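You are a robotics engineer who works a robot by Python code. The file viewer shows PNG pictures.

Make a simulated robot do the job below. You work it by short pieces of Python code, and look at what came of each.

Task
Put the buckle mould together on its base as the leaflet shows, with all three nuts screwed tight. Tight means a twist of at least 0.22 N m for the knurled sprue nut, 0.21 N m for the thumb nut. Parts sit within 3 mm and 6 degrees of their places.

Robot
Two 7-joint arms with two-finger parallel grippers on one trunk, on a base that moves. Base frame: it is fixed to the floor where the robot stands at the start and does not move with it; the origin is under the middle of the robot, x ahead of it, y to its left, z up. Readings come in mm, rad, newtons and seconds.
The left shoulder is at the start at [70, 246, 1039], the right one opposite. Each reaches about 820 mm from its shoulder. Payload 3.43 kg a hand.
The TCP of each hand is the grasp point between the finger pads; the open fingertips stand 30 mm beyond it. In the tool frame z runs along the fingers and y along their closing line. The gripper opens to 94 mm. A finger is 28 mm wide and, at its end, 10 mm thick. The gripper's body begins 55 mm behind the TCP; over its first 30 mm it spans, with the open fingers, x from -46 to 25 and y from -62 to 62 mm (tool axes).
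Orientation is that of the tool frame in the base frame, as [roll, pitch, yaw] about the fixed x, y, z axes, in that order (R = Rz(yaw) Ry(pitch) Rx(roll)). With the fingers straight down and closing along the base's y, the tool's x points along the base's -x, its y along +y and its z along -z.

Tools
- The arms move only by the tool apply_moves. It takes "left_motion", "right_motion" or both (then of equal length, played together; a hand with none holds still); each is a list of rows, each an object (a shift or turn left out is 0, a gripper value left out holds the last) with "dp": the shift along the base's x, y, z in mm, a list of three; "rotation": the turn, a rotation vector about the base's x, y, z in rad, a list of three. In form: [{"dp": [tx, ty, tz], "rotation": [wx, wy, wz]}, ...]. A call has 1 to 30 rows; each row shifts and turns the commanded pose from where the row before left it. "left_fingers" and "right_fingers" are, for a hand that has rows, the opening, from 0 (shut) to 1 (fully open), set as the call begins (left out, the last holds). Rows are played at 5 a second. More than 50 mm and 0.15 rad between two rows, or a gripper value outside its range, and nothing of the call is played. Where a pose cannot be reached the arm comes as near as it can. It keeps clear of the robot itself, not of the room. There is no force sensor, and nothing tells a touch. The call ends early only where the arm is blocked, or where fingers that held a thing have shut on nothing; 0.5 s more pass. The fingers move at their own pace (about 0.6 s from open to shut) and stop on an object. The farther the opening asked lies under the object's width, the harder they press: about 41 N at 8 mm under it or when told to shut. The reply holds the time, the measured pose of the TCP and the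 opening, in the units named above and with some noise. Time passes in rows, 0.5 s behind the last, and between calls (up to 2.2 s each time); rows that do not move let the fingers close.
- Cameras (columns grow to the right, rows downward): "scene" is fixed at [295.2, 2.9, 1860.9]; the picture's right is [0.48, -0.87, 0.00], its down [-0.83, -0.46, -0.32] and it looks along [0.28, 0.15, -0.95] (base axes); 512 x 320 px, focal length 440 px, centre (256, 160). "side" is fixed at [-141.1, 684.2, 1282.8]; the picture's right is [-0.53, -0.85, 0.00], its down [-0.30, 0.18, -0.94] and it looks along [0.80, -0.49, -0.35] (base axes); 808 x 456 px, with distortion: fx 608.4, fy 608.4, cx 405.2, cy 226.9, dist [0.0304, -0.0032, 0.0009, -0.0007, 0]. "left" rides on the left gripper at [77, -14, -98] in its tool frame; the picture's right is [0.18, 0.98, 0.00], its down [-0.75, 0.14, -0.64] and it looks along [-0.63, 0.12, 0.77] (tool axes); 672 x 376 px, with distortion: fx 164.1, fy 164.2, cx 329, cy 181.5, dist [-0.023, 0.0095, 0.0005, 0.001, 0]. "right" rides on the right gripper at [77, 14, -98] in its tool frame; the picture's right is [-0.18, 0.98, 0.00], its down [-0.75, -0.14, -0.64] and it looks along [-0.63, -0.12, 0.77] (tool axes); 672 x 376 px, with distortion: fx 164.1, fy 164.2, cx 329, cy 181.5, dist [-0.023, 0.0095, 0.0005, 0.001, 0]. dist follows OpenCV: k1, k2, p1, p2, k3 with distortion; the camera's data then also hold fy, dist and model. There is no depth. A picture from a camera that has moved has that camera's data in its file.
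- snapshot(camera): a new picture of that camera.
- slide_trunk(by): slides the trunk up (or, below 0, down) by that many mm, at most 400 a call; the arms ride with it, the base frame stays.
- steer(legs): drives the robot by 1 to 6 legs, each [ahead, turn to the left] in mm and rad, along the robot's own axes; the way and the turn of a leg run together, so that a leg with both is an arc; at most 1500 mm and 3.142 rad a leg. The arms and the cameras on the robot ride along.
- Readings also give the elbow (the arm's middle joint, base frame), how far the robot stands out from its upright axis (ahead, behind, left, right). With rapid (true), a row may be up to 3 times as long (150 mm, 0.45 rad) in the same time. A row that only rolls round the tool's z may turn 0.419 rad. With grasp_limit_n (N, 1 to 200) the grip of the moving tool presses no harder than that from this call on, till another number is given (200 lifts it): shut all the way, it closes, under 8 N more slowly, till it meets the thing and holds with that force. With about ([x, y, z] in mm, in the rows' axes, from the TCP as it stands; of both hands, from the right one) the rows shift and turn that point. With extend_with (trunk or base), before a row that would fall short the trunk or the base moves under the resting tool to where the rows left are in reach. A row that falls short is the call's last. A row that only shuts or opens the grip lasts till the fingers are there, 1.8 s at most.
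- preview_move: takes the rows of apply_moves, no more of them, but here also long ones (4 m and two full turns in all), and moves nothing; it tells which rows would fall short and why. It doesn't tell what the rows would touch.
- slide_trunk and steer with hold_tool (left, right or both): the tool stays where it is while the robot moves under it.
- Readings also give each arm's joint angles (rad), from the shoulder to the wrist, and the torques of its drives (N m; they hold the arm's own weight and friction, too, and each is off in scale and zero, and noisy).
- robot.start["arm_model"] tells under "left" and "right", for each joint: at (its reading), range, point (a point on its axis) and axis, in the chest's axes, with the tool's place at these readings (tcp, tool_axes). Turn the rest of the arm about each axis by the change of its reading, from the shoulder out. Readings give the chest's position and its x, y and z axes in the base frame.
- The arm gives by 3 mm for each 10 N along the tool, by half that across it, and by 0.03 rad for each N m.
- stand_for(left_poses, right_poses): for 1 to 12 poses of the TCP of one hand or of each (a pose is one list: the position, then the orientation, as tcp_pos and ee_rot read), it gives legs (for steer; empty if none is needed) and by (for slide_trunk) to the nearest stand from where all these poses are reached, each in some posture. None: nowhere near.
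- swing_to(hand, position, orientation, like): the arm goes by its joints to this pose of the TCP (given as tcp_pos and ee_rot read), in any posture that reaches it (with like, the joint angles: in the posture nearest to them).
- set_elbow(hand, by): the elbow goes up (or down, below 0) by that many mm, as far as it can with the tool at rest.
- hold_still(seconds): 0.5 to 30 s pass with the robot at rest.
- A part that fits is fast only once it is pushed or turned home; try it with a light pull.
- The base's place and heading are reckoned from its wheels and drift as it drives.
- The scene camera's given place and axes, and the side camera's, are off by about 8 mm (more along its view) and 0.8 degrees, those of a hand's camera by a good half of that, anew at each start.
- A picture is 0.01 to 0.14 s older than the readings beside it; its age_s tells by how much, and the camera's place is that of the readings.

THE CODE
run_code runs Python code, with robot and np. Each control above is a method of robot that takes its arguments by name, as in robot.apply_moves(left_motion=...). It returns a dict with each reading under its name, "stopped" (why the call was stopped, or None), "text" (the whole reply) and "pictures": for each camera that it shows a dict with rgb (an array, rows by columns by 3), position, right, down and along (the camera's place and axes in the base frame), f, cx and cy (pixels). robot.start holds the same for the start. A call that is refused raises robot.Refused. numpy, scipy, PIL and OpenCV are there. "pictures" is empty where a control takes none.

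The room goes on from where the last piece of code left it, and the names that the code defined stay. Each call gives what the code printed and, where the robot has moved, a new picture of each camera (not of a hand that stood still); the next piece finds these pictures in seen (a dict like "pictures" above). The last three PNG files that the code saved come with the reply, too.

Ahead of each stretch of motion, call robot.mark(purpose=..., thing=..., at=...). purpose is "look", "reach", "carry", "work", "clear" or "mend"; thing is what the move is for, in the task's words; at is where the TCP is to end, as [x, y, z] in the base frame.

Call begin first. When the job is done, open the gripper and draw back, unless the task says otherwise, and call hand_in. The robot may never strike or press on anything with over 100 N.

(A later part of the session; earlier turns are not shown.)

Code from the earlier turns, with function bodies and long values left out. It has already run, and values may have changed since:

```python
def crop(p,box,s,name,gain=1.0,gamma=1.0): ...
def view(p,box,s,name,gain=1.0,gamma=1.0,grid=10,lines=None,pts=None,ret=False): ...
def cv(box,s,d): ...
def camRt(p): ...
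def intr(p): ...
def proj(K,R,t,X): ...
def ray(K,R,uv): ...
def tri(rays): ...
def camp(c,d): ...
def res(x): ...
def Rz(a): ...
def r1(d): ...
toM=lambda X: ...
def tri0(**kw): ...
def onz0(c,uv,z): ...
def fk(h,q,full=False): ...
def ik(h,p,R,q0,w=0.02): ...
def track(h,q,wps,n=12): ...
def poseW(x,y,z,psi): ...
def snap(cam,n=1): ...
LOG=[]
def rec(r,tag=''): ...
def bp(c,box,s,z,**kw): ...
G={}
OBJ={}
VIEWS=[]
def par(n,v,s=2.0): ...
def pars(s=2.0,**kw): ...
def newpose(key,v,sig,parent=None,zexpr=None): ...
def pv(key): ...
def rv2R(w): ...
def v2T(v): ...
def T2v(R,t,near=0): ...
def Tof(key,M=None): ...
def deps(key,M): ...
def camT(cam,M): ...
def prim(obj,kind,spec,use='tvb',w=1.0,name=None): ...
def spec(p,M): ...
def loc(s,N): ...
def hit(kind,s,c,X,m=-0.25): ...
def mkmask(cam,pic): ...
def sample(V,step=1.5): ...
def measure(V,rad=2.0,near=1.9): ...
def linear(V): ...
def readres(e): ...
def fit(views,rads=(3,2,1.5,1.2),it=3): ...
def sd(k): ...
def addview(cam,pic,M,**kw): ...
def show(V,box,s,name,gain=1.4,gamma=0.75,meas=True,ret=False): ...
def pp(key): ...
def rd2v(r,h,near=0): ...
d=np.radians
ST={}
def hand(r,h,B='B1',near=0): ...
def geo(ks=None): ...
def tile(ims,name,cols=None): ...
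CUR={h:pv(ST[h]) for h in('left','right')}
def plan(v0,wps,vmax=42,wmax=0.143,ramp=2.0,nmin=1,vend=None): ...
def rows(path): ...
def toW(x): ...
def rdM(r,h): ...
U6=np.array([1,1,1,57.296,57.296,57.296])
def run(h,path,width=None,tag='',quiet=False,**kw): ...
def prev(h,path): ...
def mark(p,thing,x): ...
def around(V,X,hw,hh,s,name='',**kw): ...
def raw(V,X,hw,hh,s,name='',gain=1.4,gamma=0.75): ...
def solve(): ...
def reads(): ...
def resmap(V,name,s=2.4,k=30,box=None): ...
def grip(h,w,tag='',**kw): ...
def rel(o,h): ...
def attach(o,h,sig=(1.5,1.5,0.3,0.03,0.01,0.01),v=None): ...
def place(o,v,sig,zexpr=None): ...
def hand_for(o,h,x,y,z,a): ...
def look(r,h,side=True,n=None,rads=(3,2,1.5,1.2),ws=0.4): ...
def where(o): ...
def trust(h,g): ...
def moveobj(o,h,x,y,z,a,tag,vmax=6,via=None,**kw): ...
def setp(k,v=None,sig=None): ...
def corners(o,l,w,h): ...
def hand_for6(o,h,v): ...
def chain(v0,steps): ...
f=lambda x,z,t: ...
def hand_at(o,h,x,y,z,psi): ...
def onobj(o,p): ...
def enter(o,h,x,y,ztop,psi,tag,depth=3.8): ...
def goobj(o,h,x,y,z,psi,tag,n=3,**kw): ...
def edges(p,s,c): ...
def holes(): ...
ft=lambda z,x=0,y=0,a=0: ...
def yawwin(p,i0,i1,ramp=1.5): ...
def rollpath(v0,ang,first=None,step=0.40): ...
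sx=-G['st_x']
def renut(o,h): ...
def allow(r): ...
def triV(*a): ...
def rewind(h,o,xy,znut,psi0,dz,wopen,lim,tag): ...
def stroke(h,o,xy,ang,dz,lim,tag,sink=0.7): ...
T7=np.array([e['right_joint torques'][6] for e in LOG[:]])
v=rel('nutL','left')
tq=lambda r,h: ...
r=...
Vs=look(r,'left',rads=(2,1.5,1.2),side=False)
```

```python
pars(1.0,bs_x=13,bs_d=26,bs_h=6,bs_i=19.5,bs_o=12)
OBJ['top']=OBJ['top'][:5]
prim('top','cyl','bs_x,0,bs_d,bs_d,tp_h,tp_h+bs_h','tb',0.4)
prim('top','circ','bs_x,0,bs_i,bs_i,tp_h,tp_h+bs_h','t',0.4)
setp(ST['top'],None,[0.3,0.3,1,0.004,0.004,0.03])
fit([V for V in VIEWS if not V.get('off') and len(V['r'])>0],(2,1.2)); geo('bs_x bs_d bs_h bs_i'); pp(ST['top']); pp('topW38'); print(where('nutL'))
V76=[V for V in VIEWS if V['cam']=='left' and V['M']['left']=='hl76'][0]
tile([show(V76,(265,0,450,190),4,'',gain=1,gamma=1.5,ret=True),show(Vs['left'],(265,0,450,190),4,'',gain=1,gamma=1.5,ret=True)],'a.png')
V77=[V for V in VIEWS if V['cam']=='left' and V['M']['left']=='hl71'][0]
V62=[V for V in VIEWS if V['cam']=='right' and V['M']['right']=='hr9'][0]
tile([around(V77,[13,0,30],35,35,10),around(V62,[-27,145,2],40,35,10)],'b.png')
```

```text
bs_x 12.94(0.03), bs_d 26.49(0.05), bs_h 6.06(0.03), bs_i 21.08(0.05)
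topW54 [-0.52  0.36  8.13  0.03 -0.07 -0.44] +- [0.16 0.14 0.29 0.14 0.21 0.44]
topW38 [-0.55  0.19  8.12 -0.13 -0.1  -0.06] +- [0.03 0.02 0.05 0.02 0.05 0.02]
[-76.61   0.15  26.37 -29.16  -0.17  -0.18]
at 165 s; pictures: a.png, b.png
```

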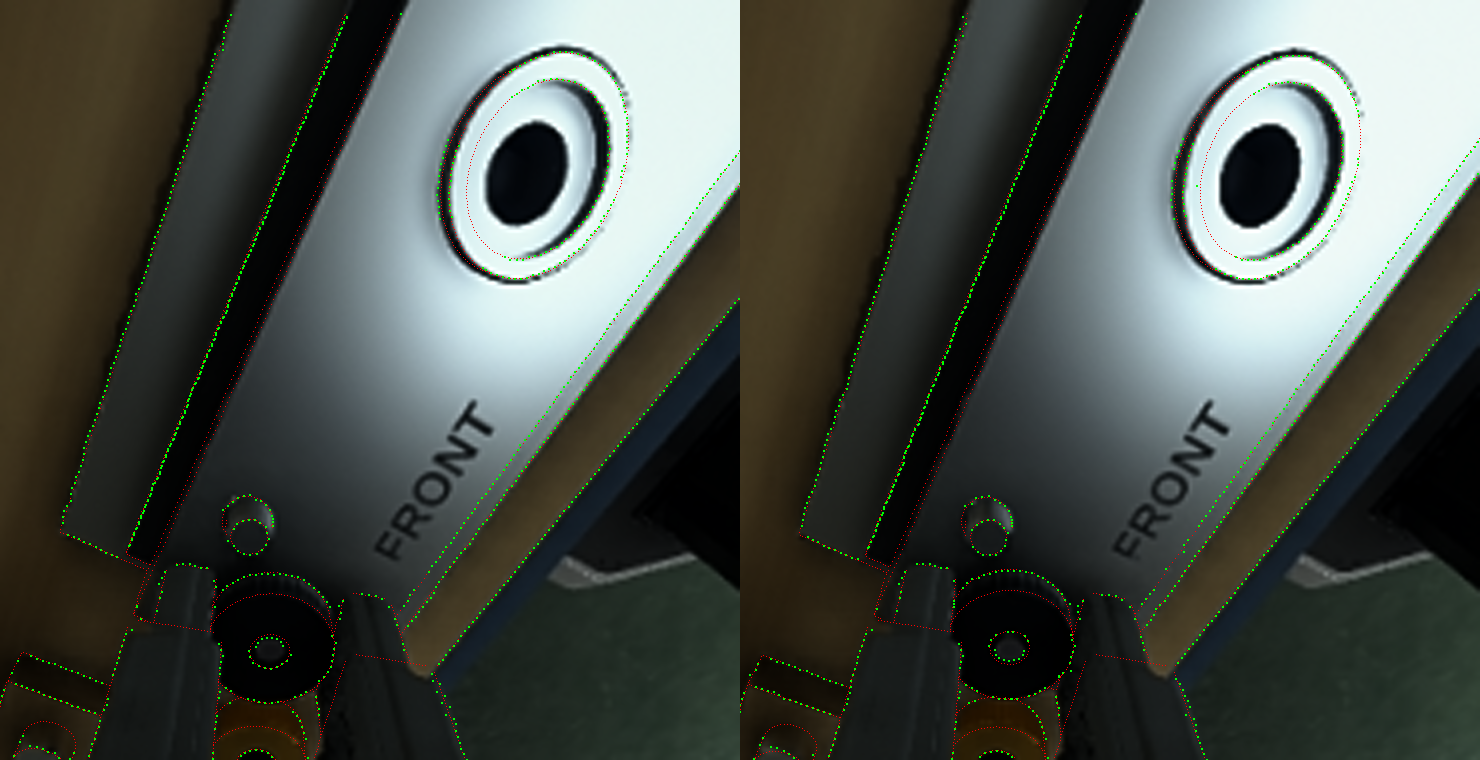

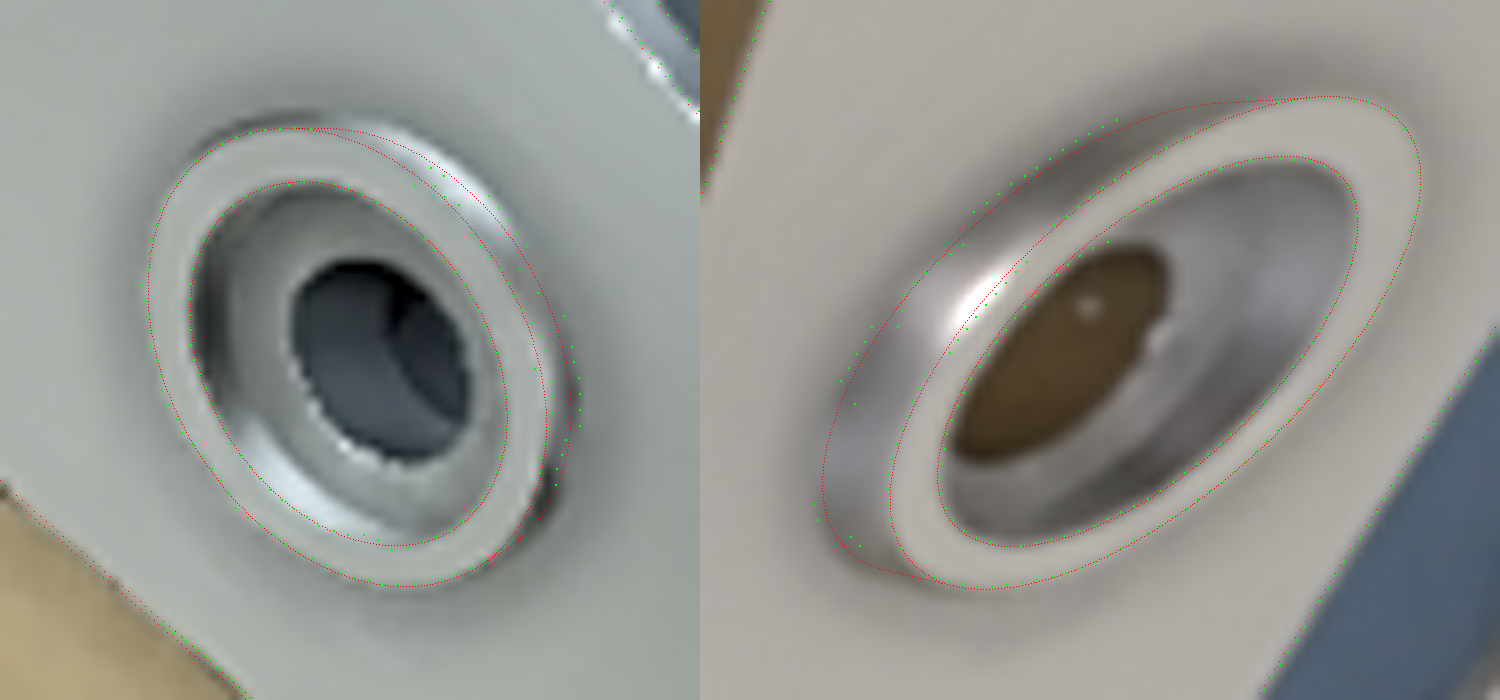

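```python
Vprev=Vs['left']
r=run('left',rollpath(CUR['left'],-0.3,step=0.1),0,'nutL tighten',grasp_limit_n=24); print('torque',tq(r,'left'))
Vs=look(r,'left',rads=(2,1.5,1.2),side=False); print(where('nutL')); allow(r)
tile([raw(Vprev,[-77,0,42],22,22,16,gain=2.5,gamma=0.7),raw(Vs['left'],[-77,0,42],22,22,16,gain=2.5,gamma=0.7)],'b.png')
```

```text
nutL tighten t 166.5 stop None cmd [ -76.98    0.     66.45 -271.69    0.      0.  ] read-cmd [-0.11  0.96 -0.17  0.39 -0.16 -0.4 ] w 26.8 
   q [1.772, 0.73, 1.581, 1.904, -0.702, -2.026, -2.88] tau [14.35, 0.77, 10.37, -2.72, -0.38, -0.43, 0.02] [-619.0, 221.0]
torque 0.14500000000000002
hl80 seen-cmd [ 0.03  0.03  0.06  0.31 -0.05 -0.39] read-seen [-0.15  0.92 -0.23  0.08 -0.1  -0.01] res [0.13]
[-76.53   0.02  26.18 -46.58  -0.08  -0.39]
["left joints allow a turn about the tool's z of: [0.698, -6.283]"]
at 167 s; pictures: scene, left, side, b.png
```

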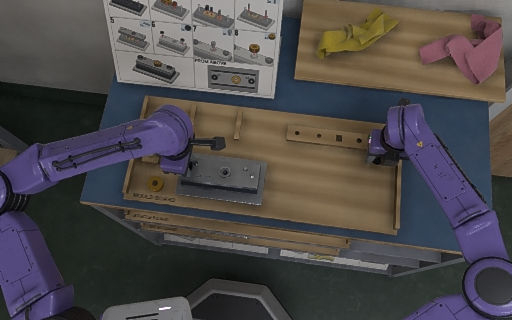

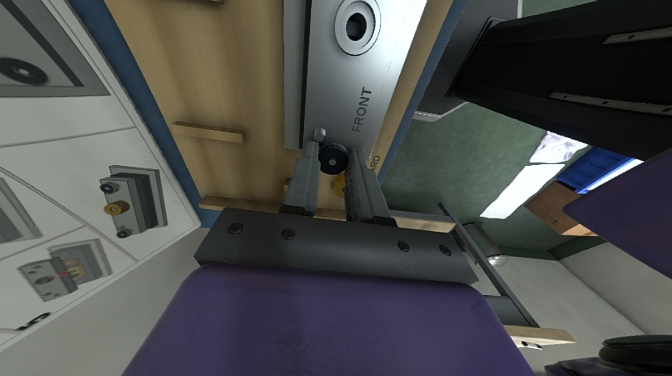

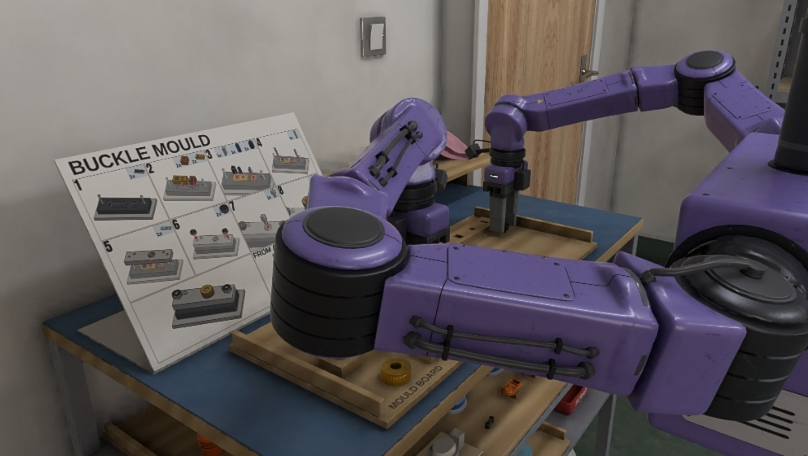

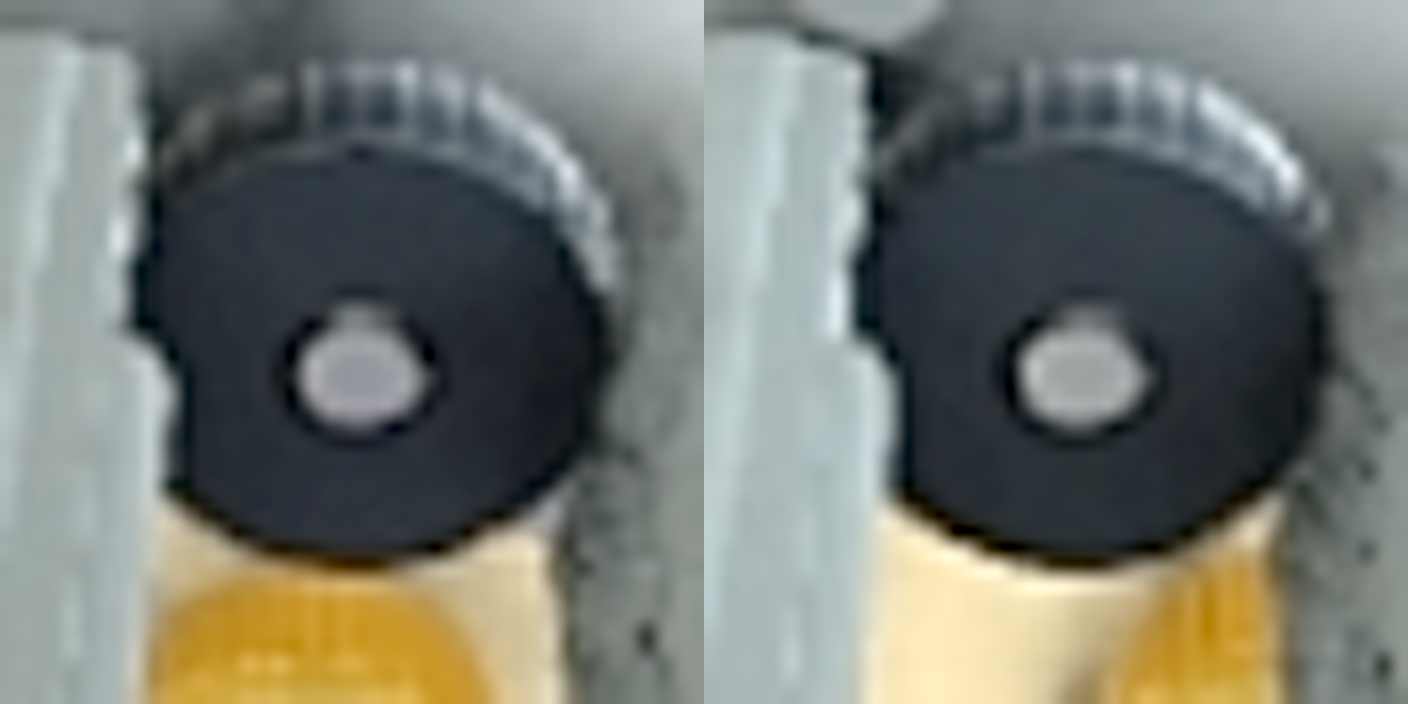

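```python
place('top',pv('topW38'),[0.3,0.3,1,0.004,0.004,0.03])
r,Vs=rewind('left','nutL',(sx,0),26.0,d(-60),40.2,36,24,'nutL')
pp(ST['nutL']); pp(ST['top'])
print([ (e['tag'],e['left_joint torques'][6]) for e in LOG[-3:]])
tile([around(Vs['left'],[-77,0,42],35,35,10),around(Vs['side'],[-77,0,35],25,25,14)],'b.png'); around(Vs['side'],[0,0,25],80,55,8,'a.png')
```

```text
nutL back t 170.7 stop None cmd [-76.98   0.    66.2  -60.     0.     0.  ] read-cmd [-0.03  1.98  0.68  0.12 -0.02 -0.14] w 36.0 
   q [2.436, 0.51, 0.833, 1.899, -0.496, -1.412, 0.328] tau [12.9, -0.25, 6.93, -5.59, 0.05, 0.14, 0.22] [-619.0, 221.0]
hl81 seen-cmd [-0.31  1.18  0.51  0.22 -0.08 -0.18] read-seen [ 0.27  0.79  0.16 -0.09  0.06  0.04] res [0.12, 0.1]
  nut [-77.12  -0.01  25.54] in hand [  1.    -0.54 -41.18]
nutLW56 [-77.12  -0.01  25.54   0.    -0.    -0.05] +- [0.11 0.11 0.2  0.   0.17 0.17]
topW55 [-0.52  0.22  8.4   0.08 -0.06 -0.49] +- [0.18 0.13 0.19 0.1  0.2  0.12]
[('nutL tighten', 0.02), ('nutL open', 0.16), ('nutL back', 0.22)]
at 171 s; pictures: scene, left, side, b.png, a.png
```

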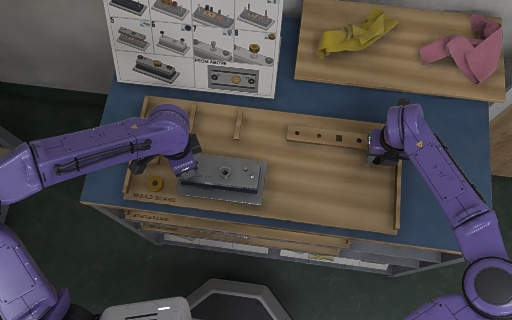

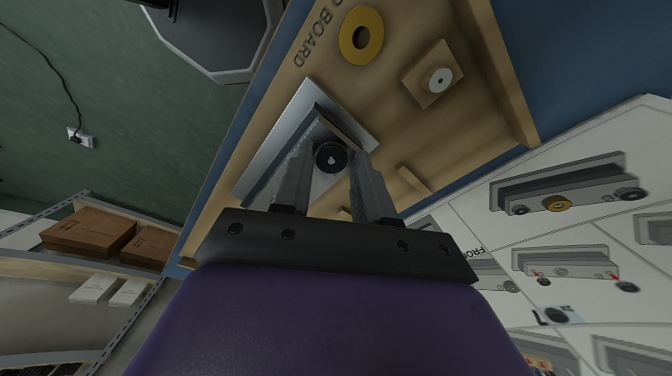

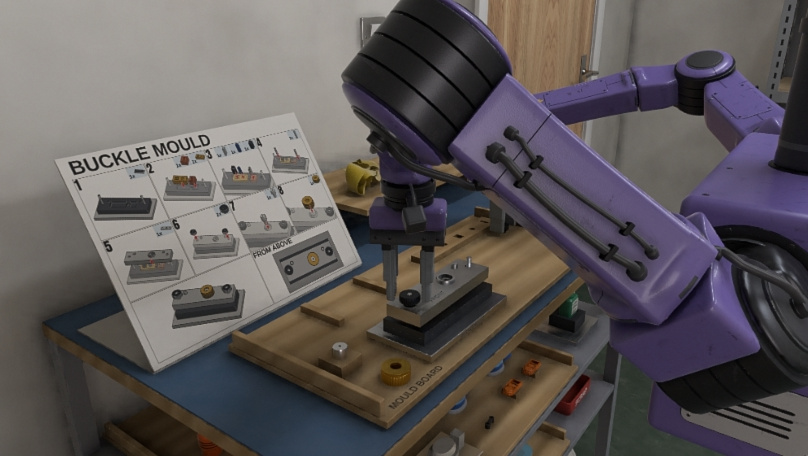

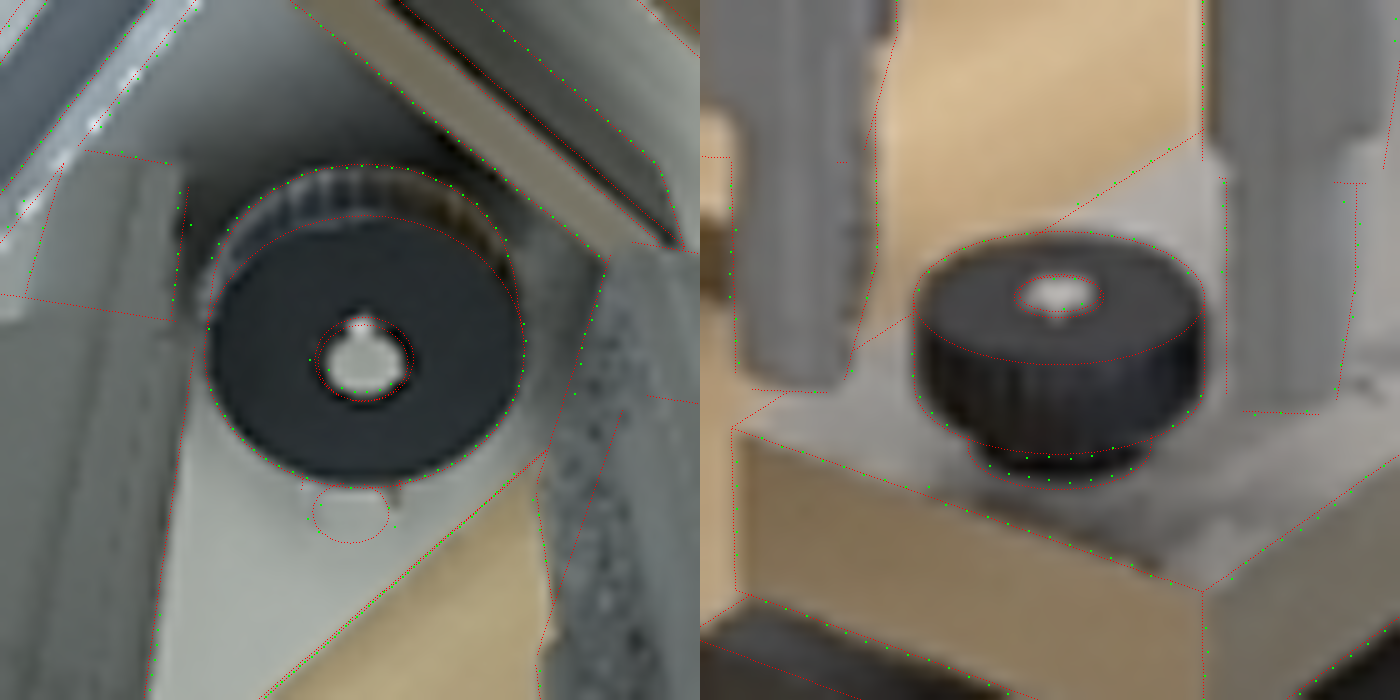

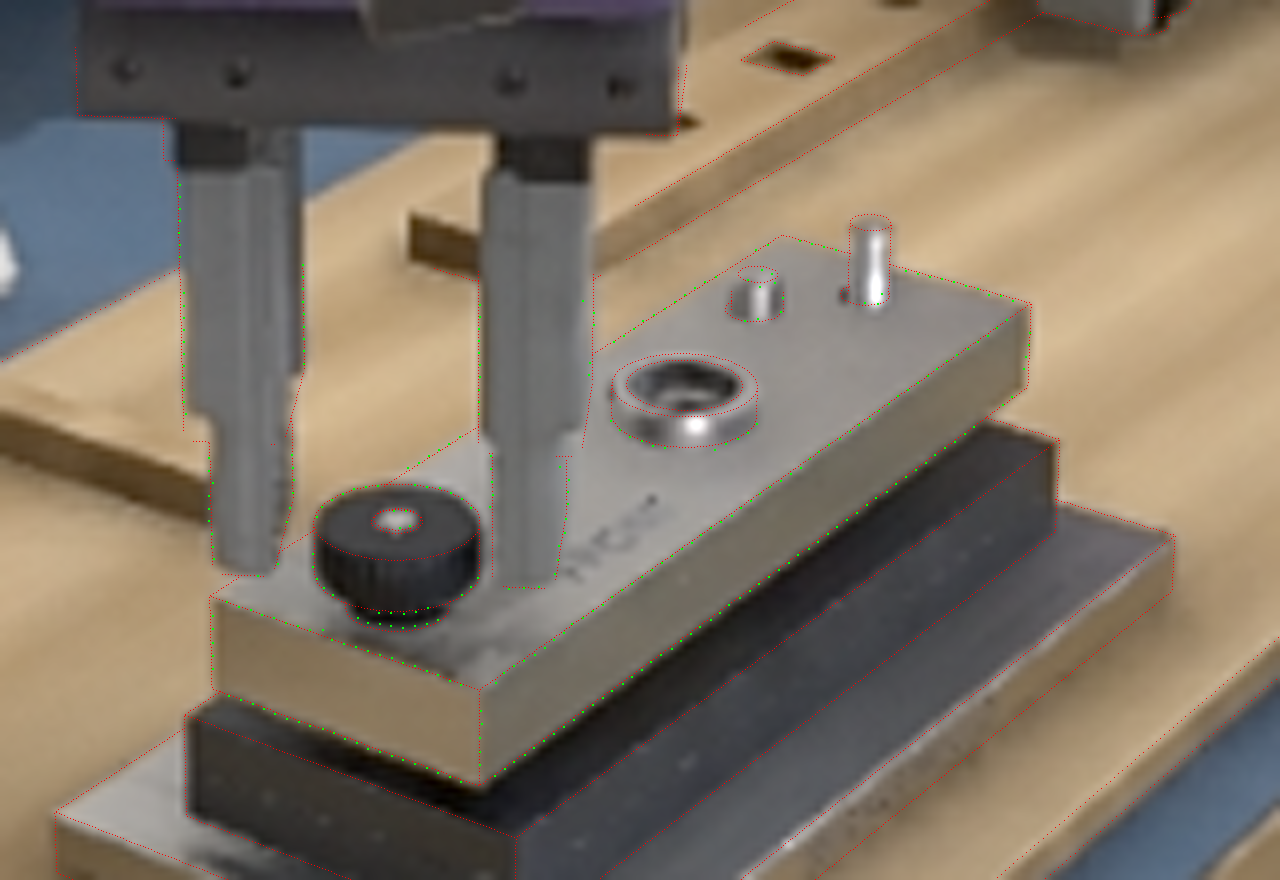

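```python
trust('left',0.5); c0=CUR['left']; tg=np.array([-170,10,105,c0[3],0,0])
mark('clear','thumb nut',tg)
r=run('left',plan(c0,[(c0[0],c0[1],100),tg],vmax=35,ramp=2),None,'left aside')
Vs=look(r,'left',ws=1.0); pp(ST['top']); pp(ST['nutL'])
trust('right',0.75); c=pv('nutR0')
tg=np.array([c[0],c[1],G['zb']+10.3+30,-np.pi,0,0])
mark('reach','thumb nut',tg)
r=run('right',[CUR['right'],tg],34,'nutR centre')
r=grip('right',0,'nutR grip',grasp_limit_n=20)
place('nutR',pv('nutR0'),[0.7,0.7,0.1,0,0.003,0.003],'zb')
Vs=look(r,'right',rads=(2,1.5,1.2)); v=rel('nutR','right'); print(v*U6)
assert 25<r['right_width']<29
v[0]=0; v[5]=0
attach('nutR','right',(0.2,0.4,0.2,0,0.003,0.003),v)
trust('right',0.4); c0=CUR['right']; sx=G['st_x']; psi=d(20)
tg=hand_at('nutR','right',sx-0.8,0,47,psi)
pth=plan(c0,[(c0[0],c0[1],60),(c0[0]-20,c0[1]-6,105),(tg[0]+12,tg[1]+4,125),(tg[0],tg[1],108),tg],vmax=30,ramp=2.5)
print(np.round(pth[:,:4]*U6[:4]).T); prev('right',pth)
```

```text
left aside t 172.5 stop None cmd [-170.     10.    105.    -59.89    0.      0.  ] read-cmd [-0.26 -1.11 -0.22  0.01 -0.09  0.22] w 36.0 
   q [2.557, 0.742, 0.742, 1.902, -0.464, -1.607, 0.218] tau [12.16, -3.6, 7.32, -5.32, -0.09, 0.04, 0.18] [-619.0, 221.0]
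hl82 seen-cmd [ 0.61 -0.71 -0.77 -0.01 -0.06  0.11] read-seen [-0.86 -0.39  0.54  0.02 -0.02  0.11] res [0.19, 0.09]
topW55 [-0.54  0.25  8.39  0.13  0.01 -0.45] +- [0.16 0.11 0.13 0.08 0.16 0.07]
nutLW56 [-77.12  -0.03  25.6    0.     0.01  -0.05] +- [0.11 0.09 0.13 0.   0.17 0.17]
nutR centre t 173.4 stop None cmd [ 373.54   97.61    8.19 -180.      0.      0.  ] read-cmd [ 1.2   0.01 -0.13  0.09 -0.4   0.09] w 34.6 
   q [2.176, 0.874, 0.789, 1.545, 1.508, 1.564, 0.007] tau [17.11, -3.25, 8.94, -3.97, 0.06, 0.1, 0.06] [-619.0, 221.0]
nutR grip t 174.2 stop None cmd [ 373.54   97.61    8.19 -180.      0.      0.  ] read-cmd [ 1.27  0.19 -0.23  0.09 -0.4   0.09] w 27.3 
   q [2.176, 0.874, 0.789, 1.543, 1.51, 1.564, 0.005] tau [16.48, -3.34, 9.32, -4.38, 0.09, 0.04, 0.04] [-619.0, 221.0]
hr83 seen-cmd [-0.32  0.96 -0.53  0.07 -0.41  0.  ] read-seen [ 1.57 -0.7   0.3   0.02  0.01  0.09] res [0.21, 0.08]
[  0.01   0.74 -39.78 179.93  -0.41   0.  ]
[[ 373.  373.  373.  372.  369.  363.  353.  340.  326.  312.  297.  282.  267.  252.  237.  222.  207.  192.  177.  162.  147.  132.  116.  101.   87.   78.
    77.   77.]
 [  98.   98.   98.   98.   97.   95.   91.   87.   83.   78.   73.   68.   63.   58.   53.   48.   43.   38.   33.   28.   23.   17.   12.    7.    3.   -1.
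    -1.   -1.]
 [   8.   11.   21.   36.   51.   66.   78.   87.   93.   98.  102.  105.  107.  109.  111.  113.  114.  116.  116.  117.  117.  117.  117.  115.  111.   99.
    90.   87.]
 [-180. -178. -173. -166. -158. -149. -141. -133. -125. -117. -109. -100.  -92.  -84.  -76.  -68.  -60.  -51.  -43.  -35.  -27.  -19.  -11.   -2.    6.   13.
    18.   20.]]
every row is in reach
at 174 s; pictures: scene, right, left, side
```

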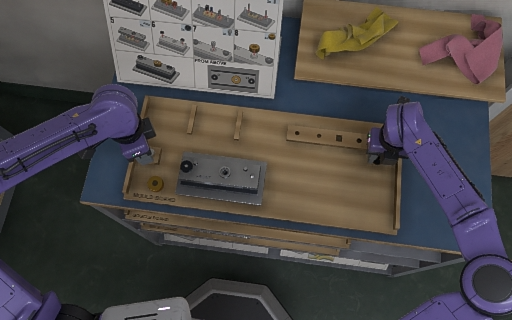

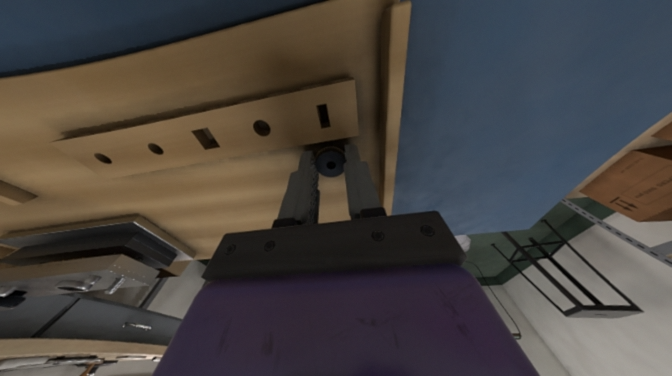

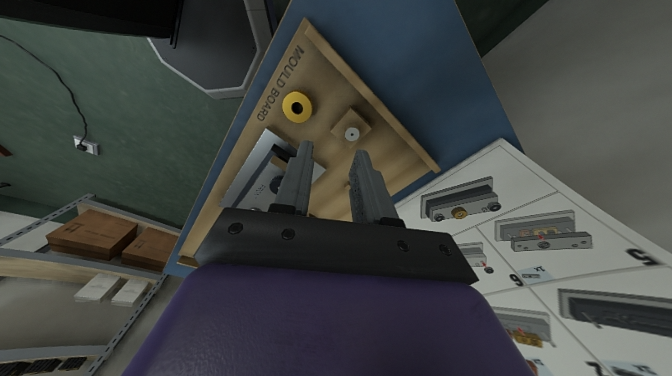

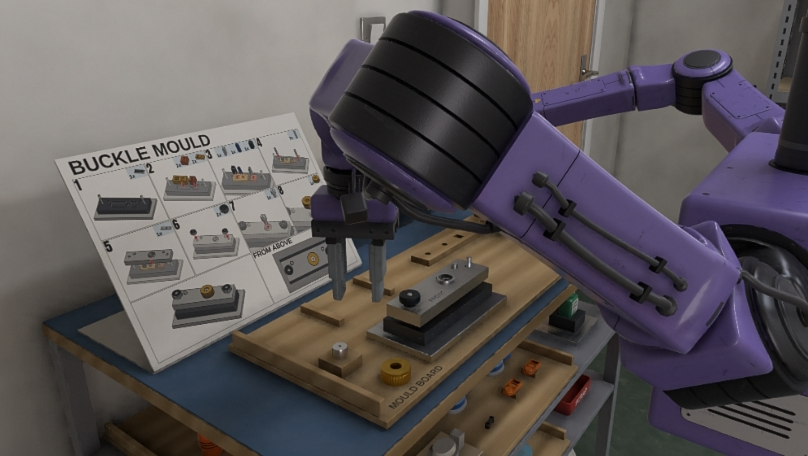

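```python
mark('carry','thumb nut',hand_at('nutR','right',sx,0,31,psi))
r=run('right',pth,None,'nutR carry')
Vs=look(r,'right'); w=where('nutR'); print(w); pp(ST['nutR']); allow(r)
tile([around(Vs['right'],[77,0,50],35,35,10),around(Vs['side'],[77,0,45],25,25,14)],'b.png')
```

```text
nutR carry t 180.2 stop None cmd [76.55 -0.96 86.77 20.    0.39  0.14] read-cmd [ 0.99  1.89 -0.61 -0.16 -0.02  0.03] w 27.3 
   q [2.201, 0.391, 1.164, 1.749, 1.637, 1.623, -2.793] tau [16.08, 1.18, 8.33, -6.0, 0.16, 0.08, 0.06] [-619.0, 221.0]
hr84 seen-cmd [-0.05  1.03 -0.99 -0.16 -0.   -0.01] read-seen [ 1.02  0.85  0.38 -0.   -0.02  0.03] res [0.15, 0.08]
[  76.18    1.01   45.99 -160.23   -0.01   -0.  ]
nutRH58 [  0.02   0.72 -39.8  179.93  -0.42   0.  ] +- [0.11 0.17 0.18 0.   0.17 0.17]
["right joints allow a turn about the tool's z of: [6.283, -0.175]"]
at 180 s; pictures: scene, right, side, b.png
```

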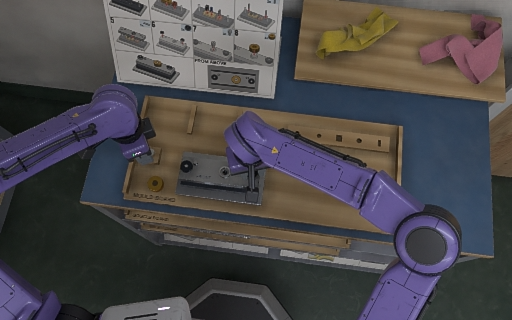

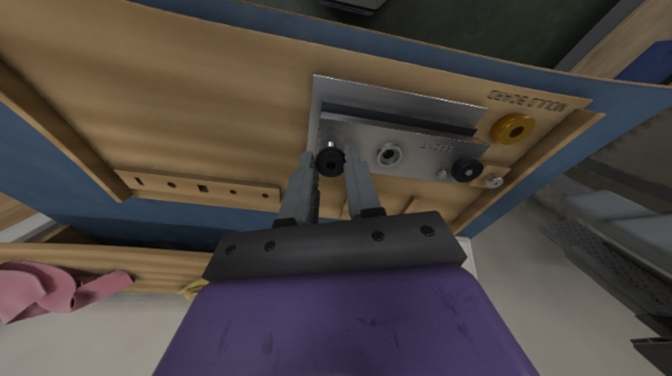

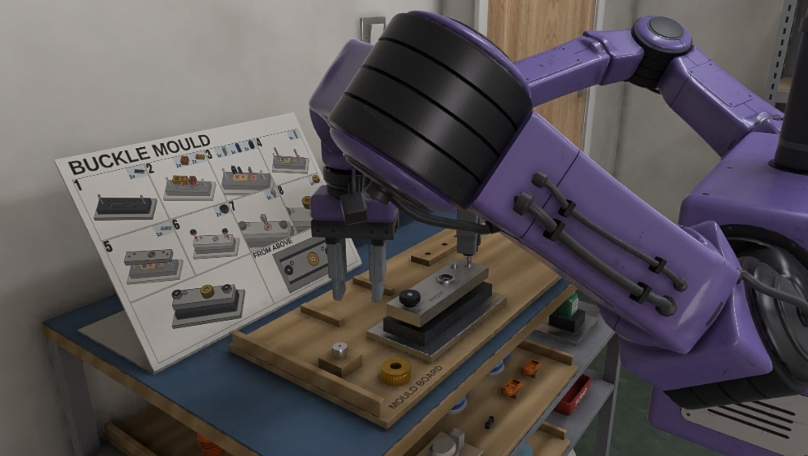

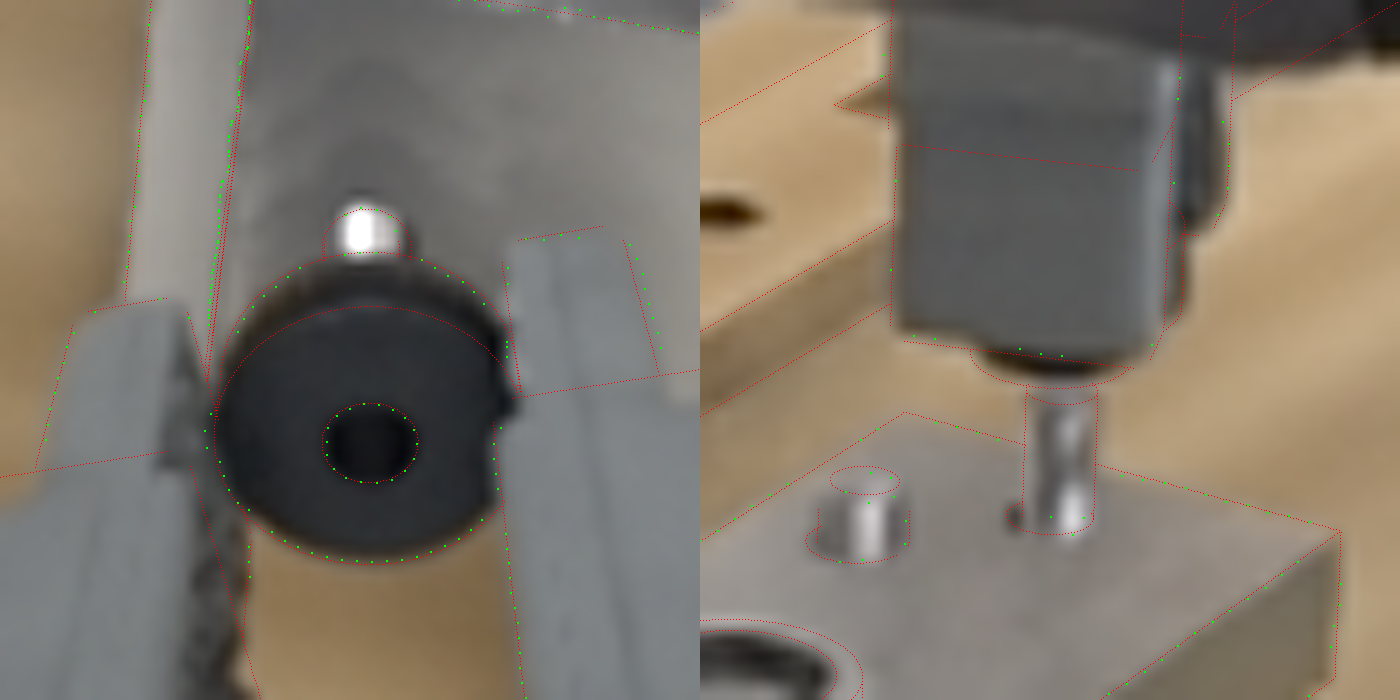

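```python
trust('right',0.7)
r=enter('nutR','right',sx,0,42,psi,'nutR enter',depth=4)
Vs=look(r,'right'); w=where('nutR'); print(w)
if w[2]<39.3:
    trust('right',0.55)
    r=goobj('nutR','right',sx,0,29.3,psi,'nutR lower',n=3)
    renut('nutR','right')
    Vs=look(r,'right'); w=where('nutR'); print(w); pp(ST['nutR'])
    prev('right',rollpath(CUR['right'],-6.5,[sx,0,CUR['right'][2],0,0,0]))
tile([around(Vs['right'],[77,0,45],35,35,10),around(Vs['side'],[77,0,40],25,25,14)],'b.png')
```

```text
nutR enter t 181.4 stop None cmd [77.33 -0.96 77.79 20.    0.4   0.14] read-cmd [-0.14 -0.9   0.17 -0.16 -0.03  0.03] w 27.3 
   q [2.19, 0.394, 1.159, 1.763, 1.63, 1.604, -2.775] tau [15.78, 1.8, 8.4, -4.88, 0.07, -0.02, 0.08] [-619.0, 221.0]
hr85 seen-cmd [-0.4  -0.5   0.09 -0.16 -0.03  0.  ] read-seen [ 0.26 -0.39  0.08 -0.01  0.    0.03] res [0.15, 0.09]
[  76.61   -0.53   38.1  -160.23   -0.03    0.  ]
nutR lower t 182.2 stop None cmd [77.32 -0.94 69.08 20.    0.4   0.14] read-cmd [-0.82 -0.21  1.38 -0.16 -0.03  0.03] w 27.4 
   q [2.178, 0.396, 1.154, 1.768, 1.623, 1.588, -2.763] tau [15.19, 1.42, 7.63, -4.66, -0.06, 0.14, 0.05] [-619.0, 221.0]
hr86 seen-cmd [-0.11  0.04  1.42 -0.18 -0.03  0.02] read-seen [-0.7  -0.25 -0.05  0.02 -0.01  0.  ] res [0.16, 0.08]
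[  76.85    0.03   30.71 -160.25    0.35    0.16]
nutRH59 [  0.     0.72 -39.81 179.93  -0.02   0.  ] +- [0.08 0.21 0.25 0.   0.17 0.17]
every row is in reach
at 182 s; pictures: scene, right, side, b.png
```

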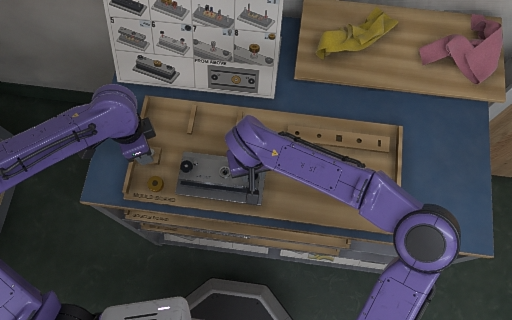

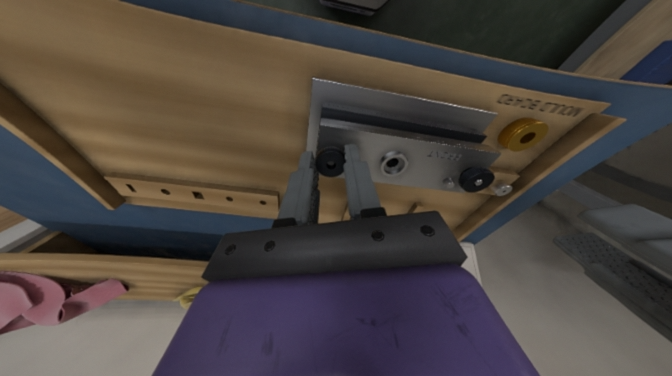

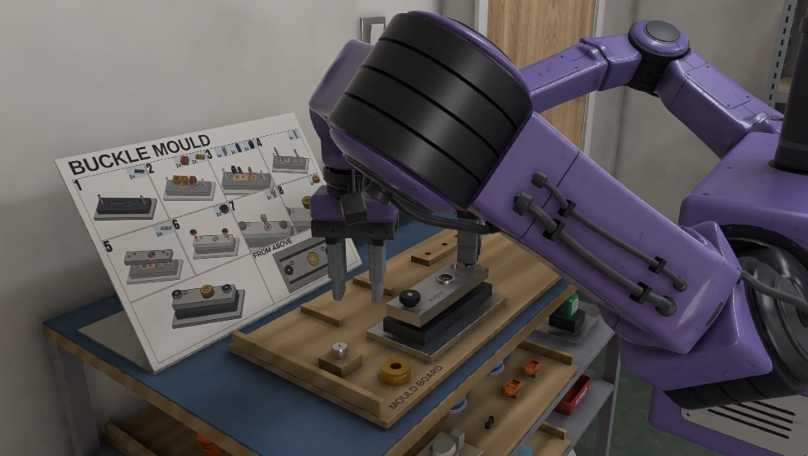

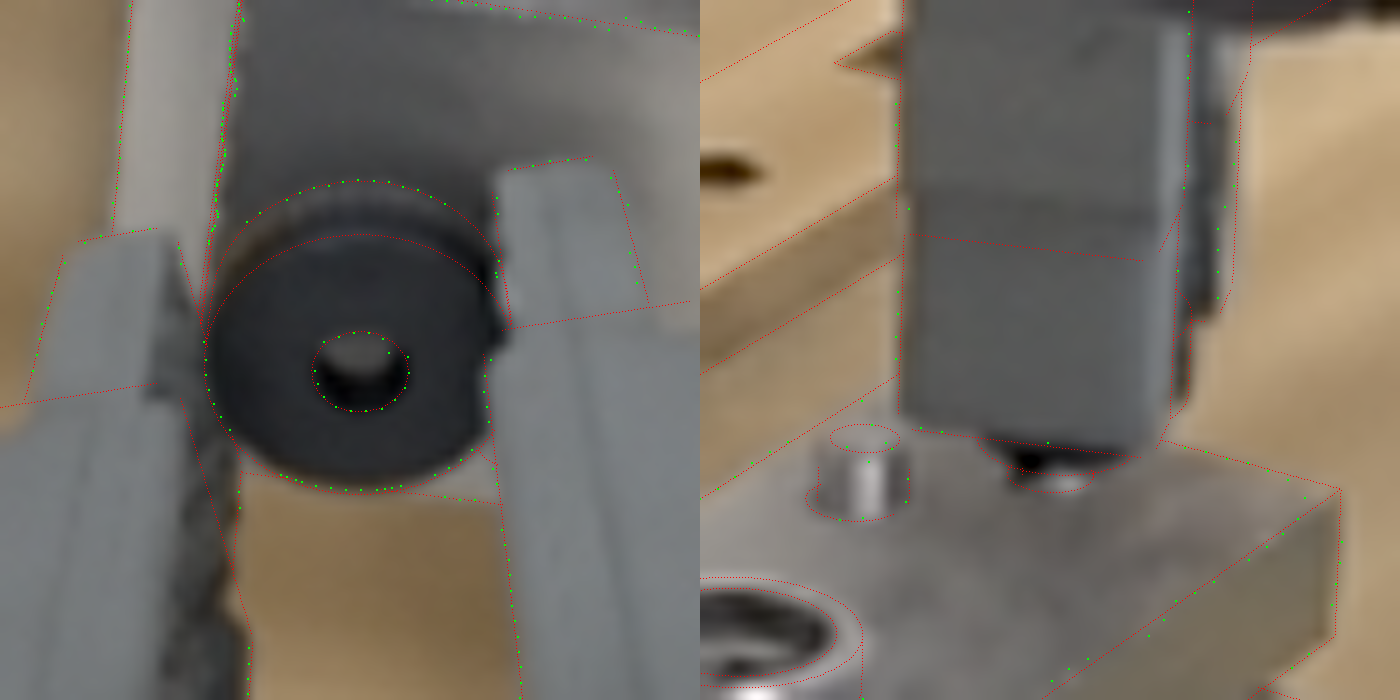

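```python
mark('work','thumb nut',[sx,0,66.2])
r=run('right',rollpath(CUR['right'],-6.4,[sx+0.1,0,68.5,0,0,0]),None,'nutR turn')
renut('nutR','right')
Vs=look(r,'right'); w=where('nutR'); print(w); pp(ST['nutR']); allow(r); print(tq(r,'right'),toM(r['right_elbow']))
tile([around(Vs['right'],[77,0,45],35,35,10),around(Vs['side'],[77,0,40],25,25,14)],'b.png')
```

```text
nutR turn t 186.8 stop None cmd [  77.1     0.     68.5  -346.69    0.      0.  ] read-cmd [ 0.01 -0.42  0.16 -0.06 -0.29 -0.28] w 27.4 
   q [1.321, 0.347, 2.08, 1.752, 0.215, 2.744, 3.033] tau [17.45, 0.17, 9.11, 1.53, -0.56, -0.2, 0.15] [-619.0, 221.0]
hr87 seen-cmd [ 0.04 -0.54  1.06  0.08 -0.37 -0.29] read-seen [-0.03  0.12 -0.89 -0.14  0.08  0.01] res [0.17, 0.09]
[  77.21   -0.17   29.77 -166.69   -0.38   -0.28]
nutRH60 [  0.01   0.64 -39.79 179.93  -0.01   0.01] +- [0.08 0.19 0.25 0.   0.17 0.17]
["right joints allow a turn about the tool's z of: [0.0, -6.283]"]
0.073 [ 368.91 -109.76  115.08]
at 187 s; pictures: scene, right, side, b.png
```

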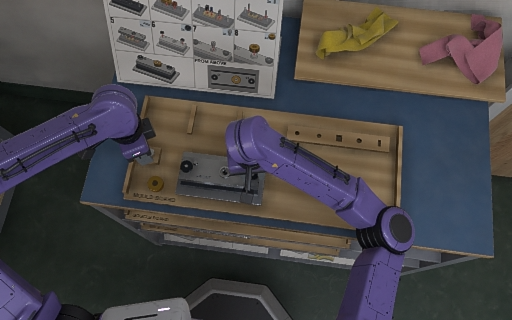

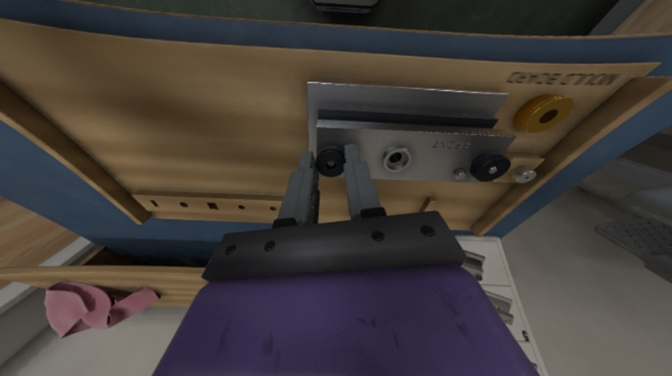

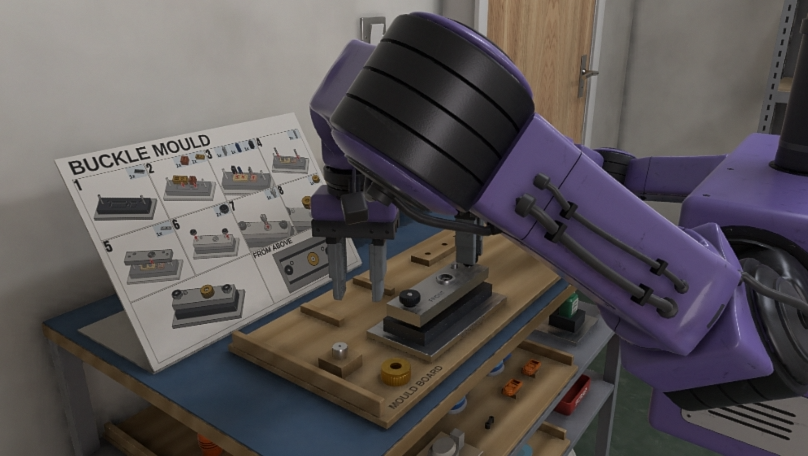

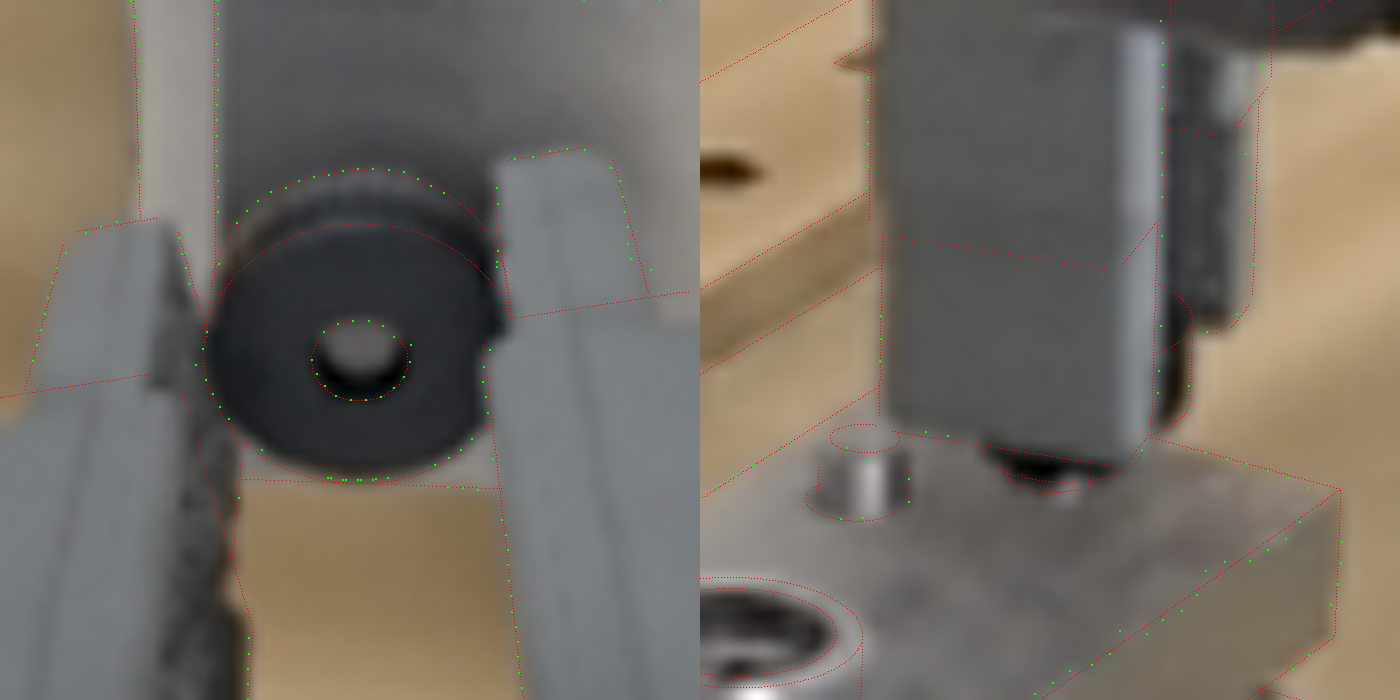

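```python
for k in range(2):
    r,Vs=rewind('right','nutR',(sx,0),where('nutR')[2],d(20),40.4,36,20,'nutR')
    assert r['stopped'] is None and rel('nutR','right')[2]<-38
    r,Vs=stroke('right','nutR',(sx,0),5.6,40.3,20,'nutR',sink=0.6); print('torque',tq(r,'right'))
    assert r['stopped'] is None
r,Vs=rewind('right','nutR',(sx,0),where('nutR')[2],d(20),40.4,36,20,'nutR')
tile([around(Vs['right'],[77,0,45],35,35,10),around(Vs['side'],[77,0,40],25,25,14)],'b.png')
```

```text
nutR back t 191.9 stop None cmd [77.    0.   70.17 20.    0.    0.  ] read-cmd [-0.08  0.73 -0.59  0.07 -0.09  0.07] w 36.4 
   q [1.908, 0.456, 1.443, 1.754, 1.276, 1.871, -2.812] tau [16.83, 0.65, 9.68, -3.27, 0.15, 0.07, 0.06] [-619.0, 221.0]
hr88 seen-cmd [-0.35  0.5   0.01  0.1  -0.03 -0.03] read-seen [ 0.27  0.23 -0.6  -0.04 -0.06  0.1 ] res [0.15, 0.09]
  nut [76.96 -0.03 29.62] in hand [  0.09  -0.57 -40.56]
  width 27.0
nutR turn t 196.3 stop None cmd [  77.      0.     69.58 -300.83    0.      0.  ] read-cmd [-1.2   1.16  0.1   0.2   0.02 -0.15] w 27.0 
   q [1.398, 0.386, 1.99, 1.758, 0.457, 2.536, 2.414] tau [16.94, -0.19, 9.54, 1.76, -0.04, 0.14, 0.15] [-619.0, 221.0]
hr89 seen-cmd [-0.54  0.39 -0.37  0.2  -0.01 -0.1 ] read-seen [-0.65  0.76  0.46 -0.    0.03 -0.05] res [0.09, 0.09]
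  nut [77.01  0.07 28.53] in hand [ -0.02  -0.58 -40.67]
["right joints allow a turn about the tool's z of: [0.873, -5.76]"]
torque 0.073
nutR back t 200.5 stop None cmd [77.    0.   68.93 20.    0.    0.  ] read-cmd [ 0.53  0.91  0.33 -0.11  0.19 -0.03] w 35.8 
   q [1.916, 0.459, 1.431, 1.759, 1.288, 1.854, -2.801] tau [17.54, 0.49, 9.19, -3.59, 0.17, 0.02, 0.08] [-619.0, 221.0]
hr90 seen-cmd [ 0.28  0.58  0.61 -0.12  0.17  0.11] read-seen [ 0.25  0.32 -0.28  0.02  0.02 -0.13] res [0.15, 0.09]
  nut [76.92 -0.02 28.45] in hand [ -0.51  -0.58 -41.1 ]
  width 26.9
nutR turn t 204.9 stop None cmd [  77.      0.     68.95 -300.89    0.      0.  ] read-cmd [-0.8   0.24 -0.58 -0.02 -0.08 -0.09] w 26.9 
   q [1.4, 0.391, 1.984, 1.759, 0.469, 2.525, 2.428] tau [18.44, -0.25, 10.9, 1.15, -0.27, 0.03, 0.08] [-619.0, 221.0]
hr91 seen-cmd [-0.19  0.2  -0.18 -0.04 -0.05 -0.01] read-seen [-0.6   0.03 -0.4   0.02 -0.03 -0.08] res [0.08, 0.09]
  nut [77.16 -0.07 27.56] in hand [ -0.03  -0.42 -41.21]
["right joints allow a turn about the tool's z of: [0.873, -5.76]"]
torque 0.0030000000000000027
nutR back t 209.1 stop None cmd [77.    0.   67.96 20.    0.    0.  ] read-cmd [ 2.7   0.38 -0.09 -0.16 -0.   -0.16] w 35.8 
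   q [1.913, 0.461, 1.433, 1.763, 1.285, 1.857, -2.8] tau [17.83, 0.68, 8.78, -3.1, 0.08, 0.08, 0.11] [-619.0, 221.0]
hr92 seen-cmd [ 1.01  0.18 -0.27 -0.26  0.07  0.02] read-seen [ 1.67  0.19  0.19  0.09 -0.07 -0.18] res [0.15, 0.09]
  nut [76.95 -0.03 27.43] in hand [ -1.07   0.11 -40.26]
at 209 s; pictures: scene, right, side, b.png
```

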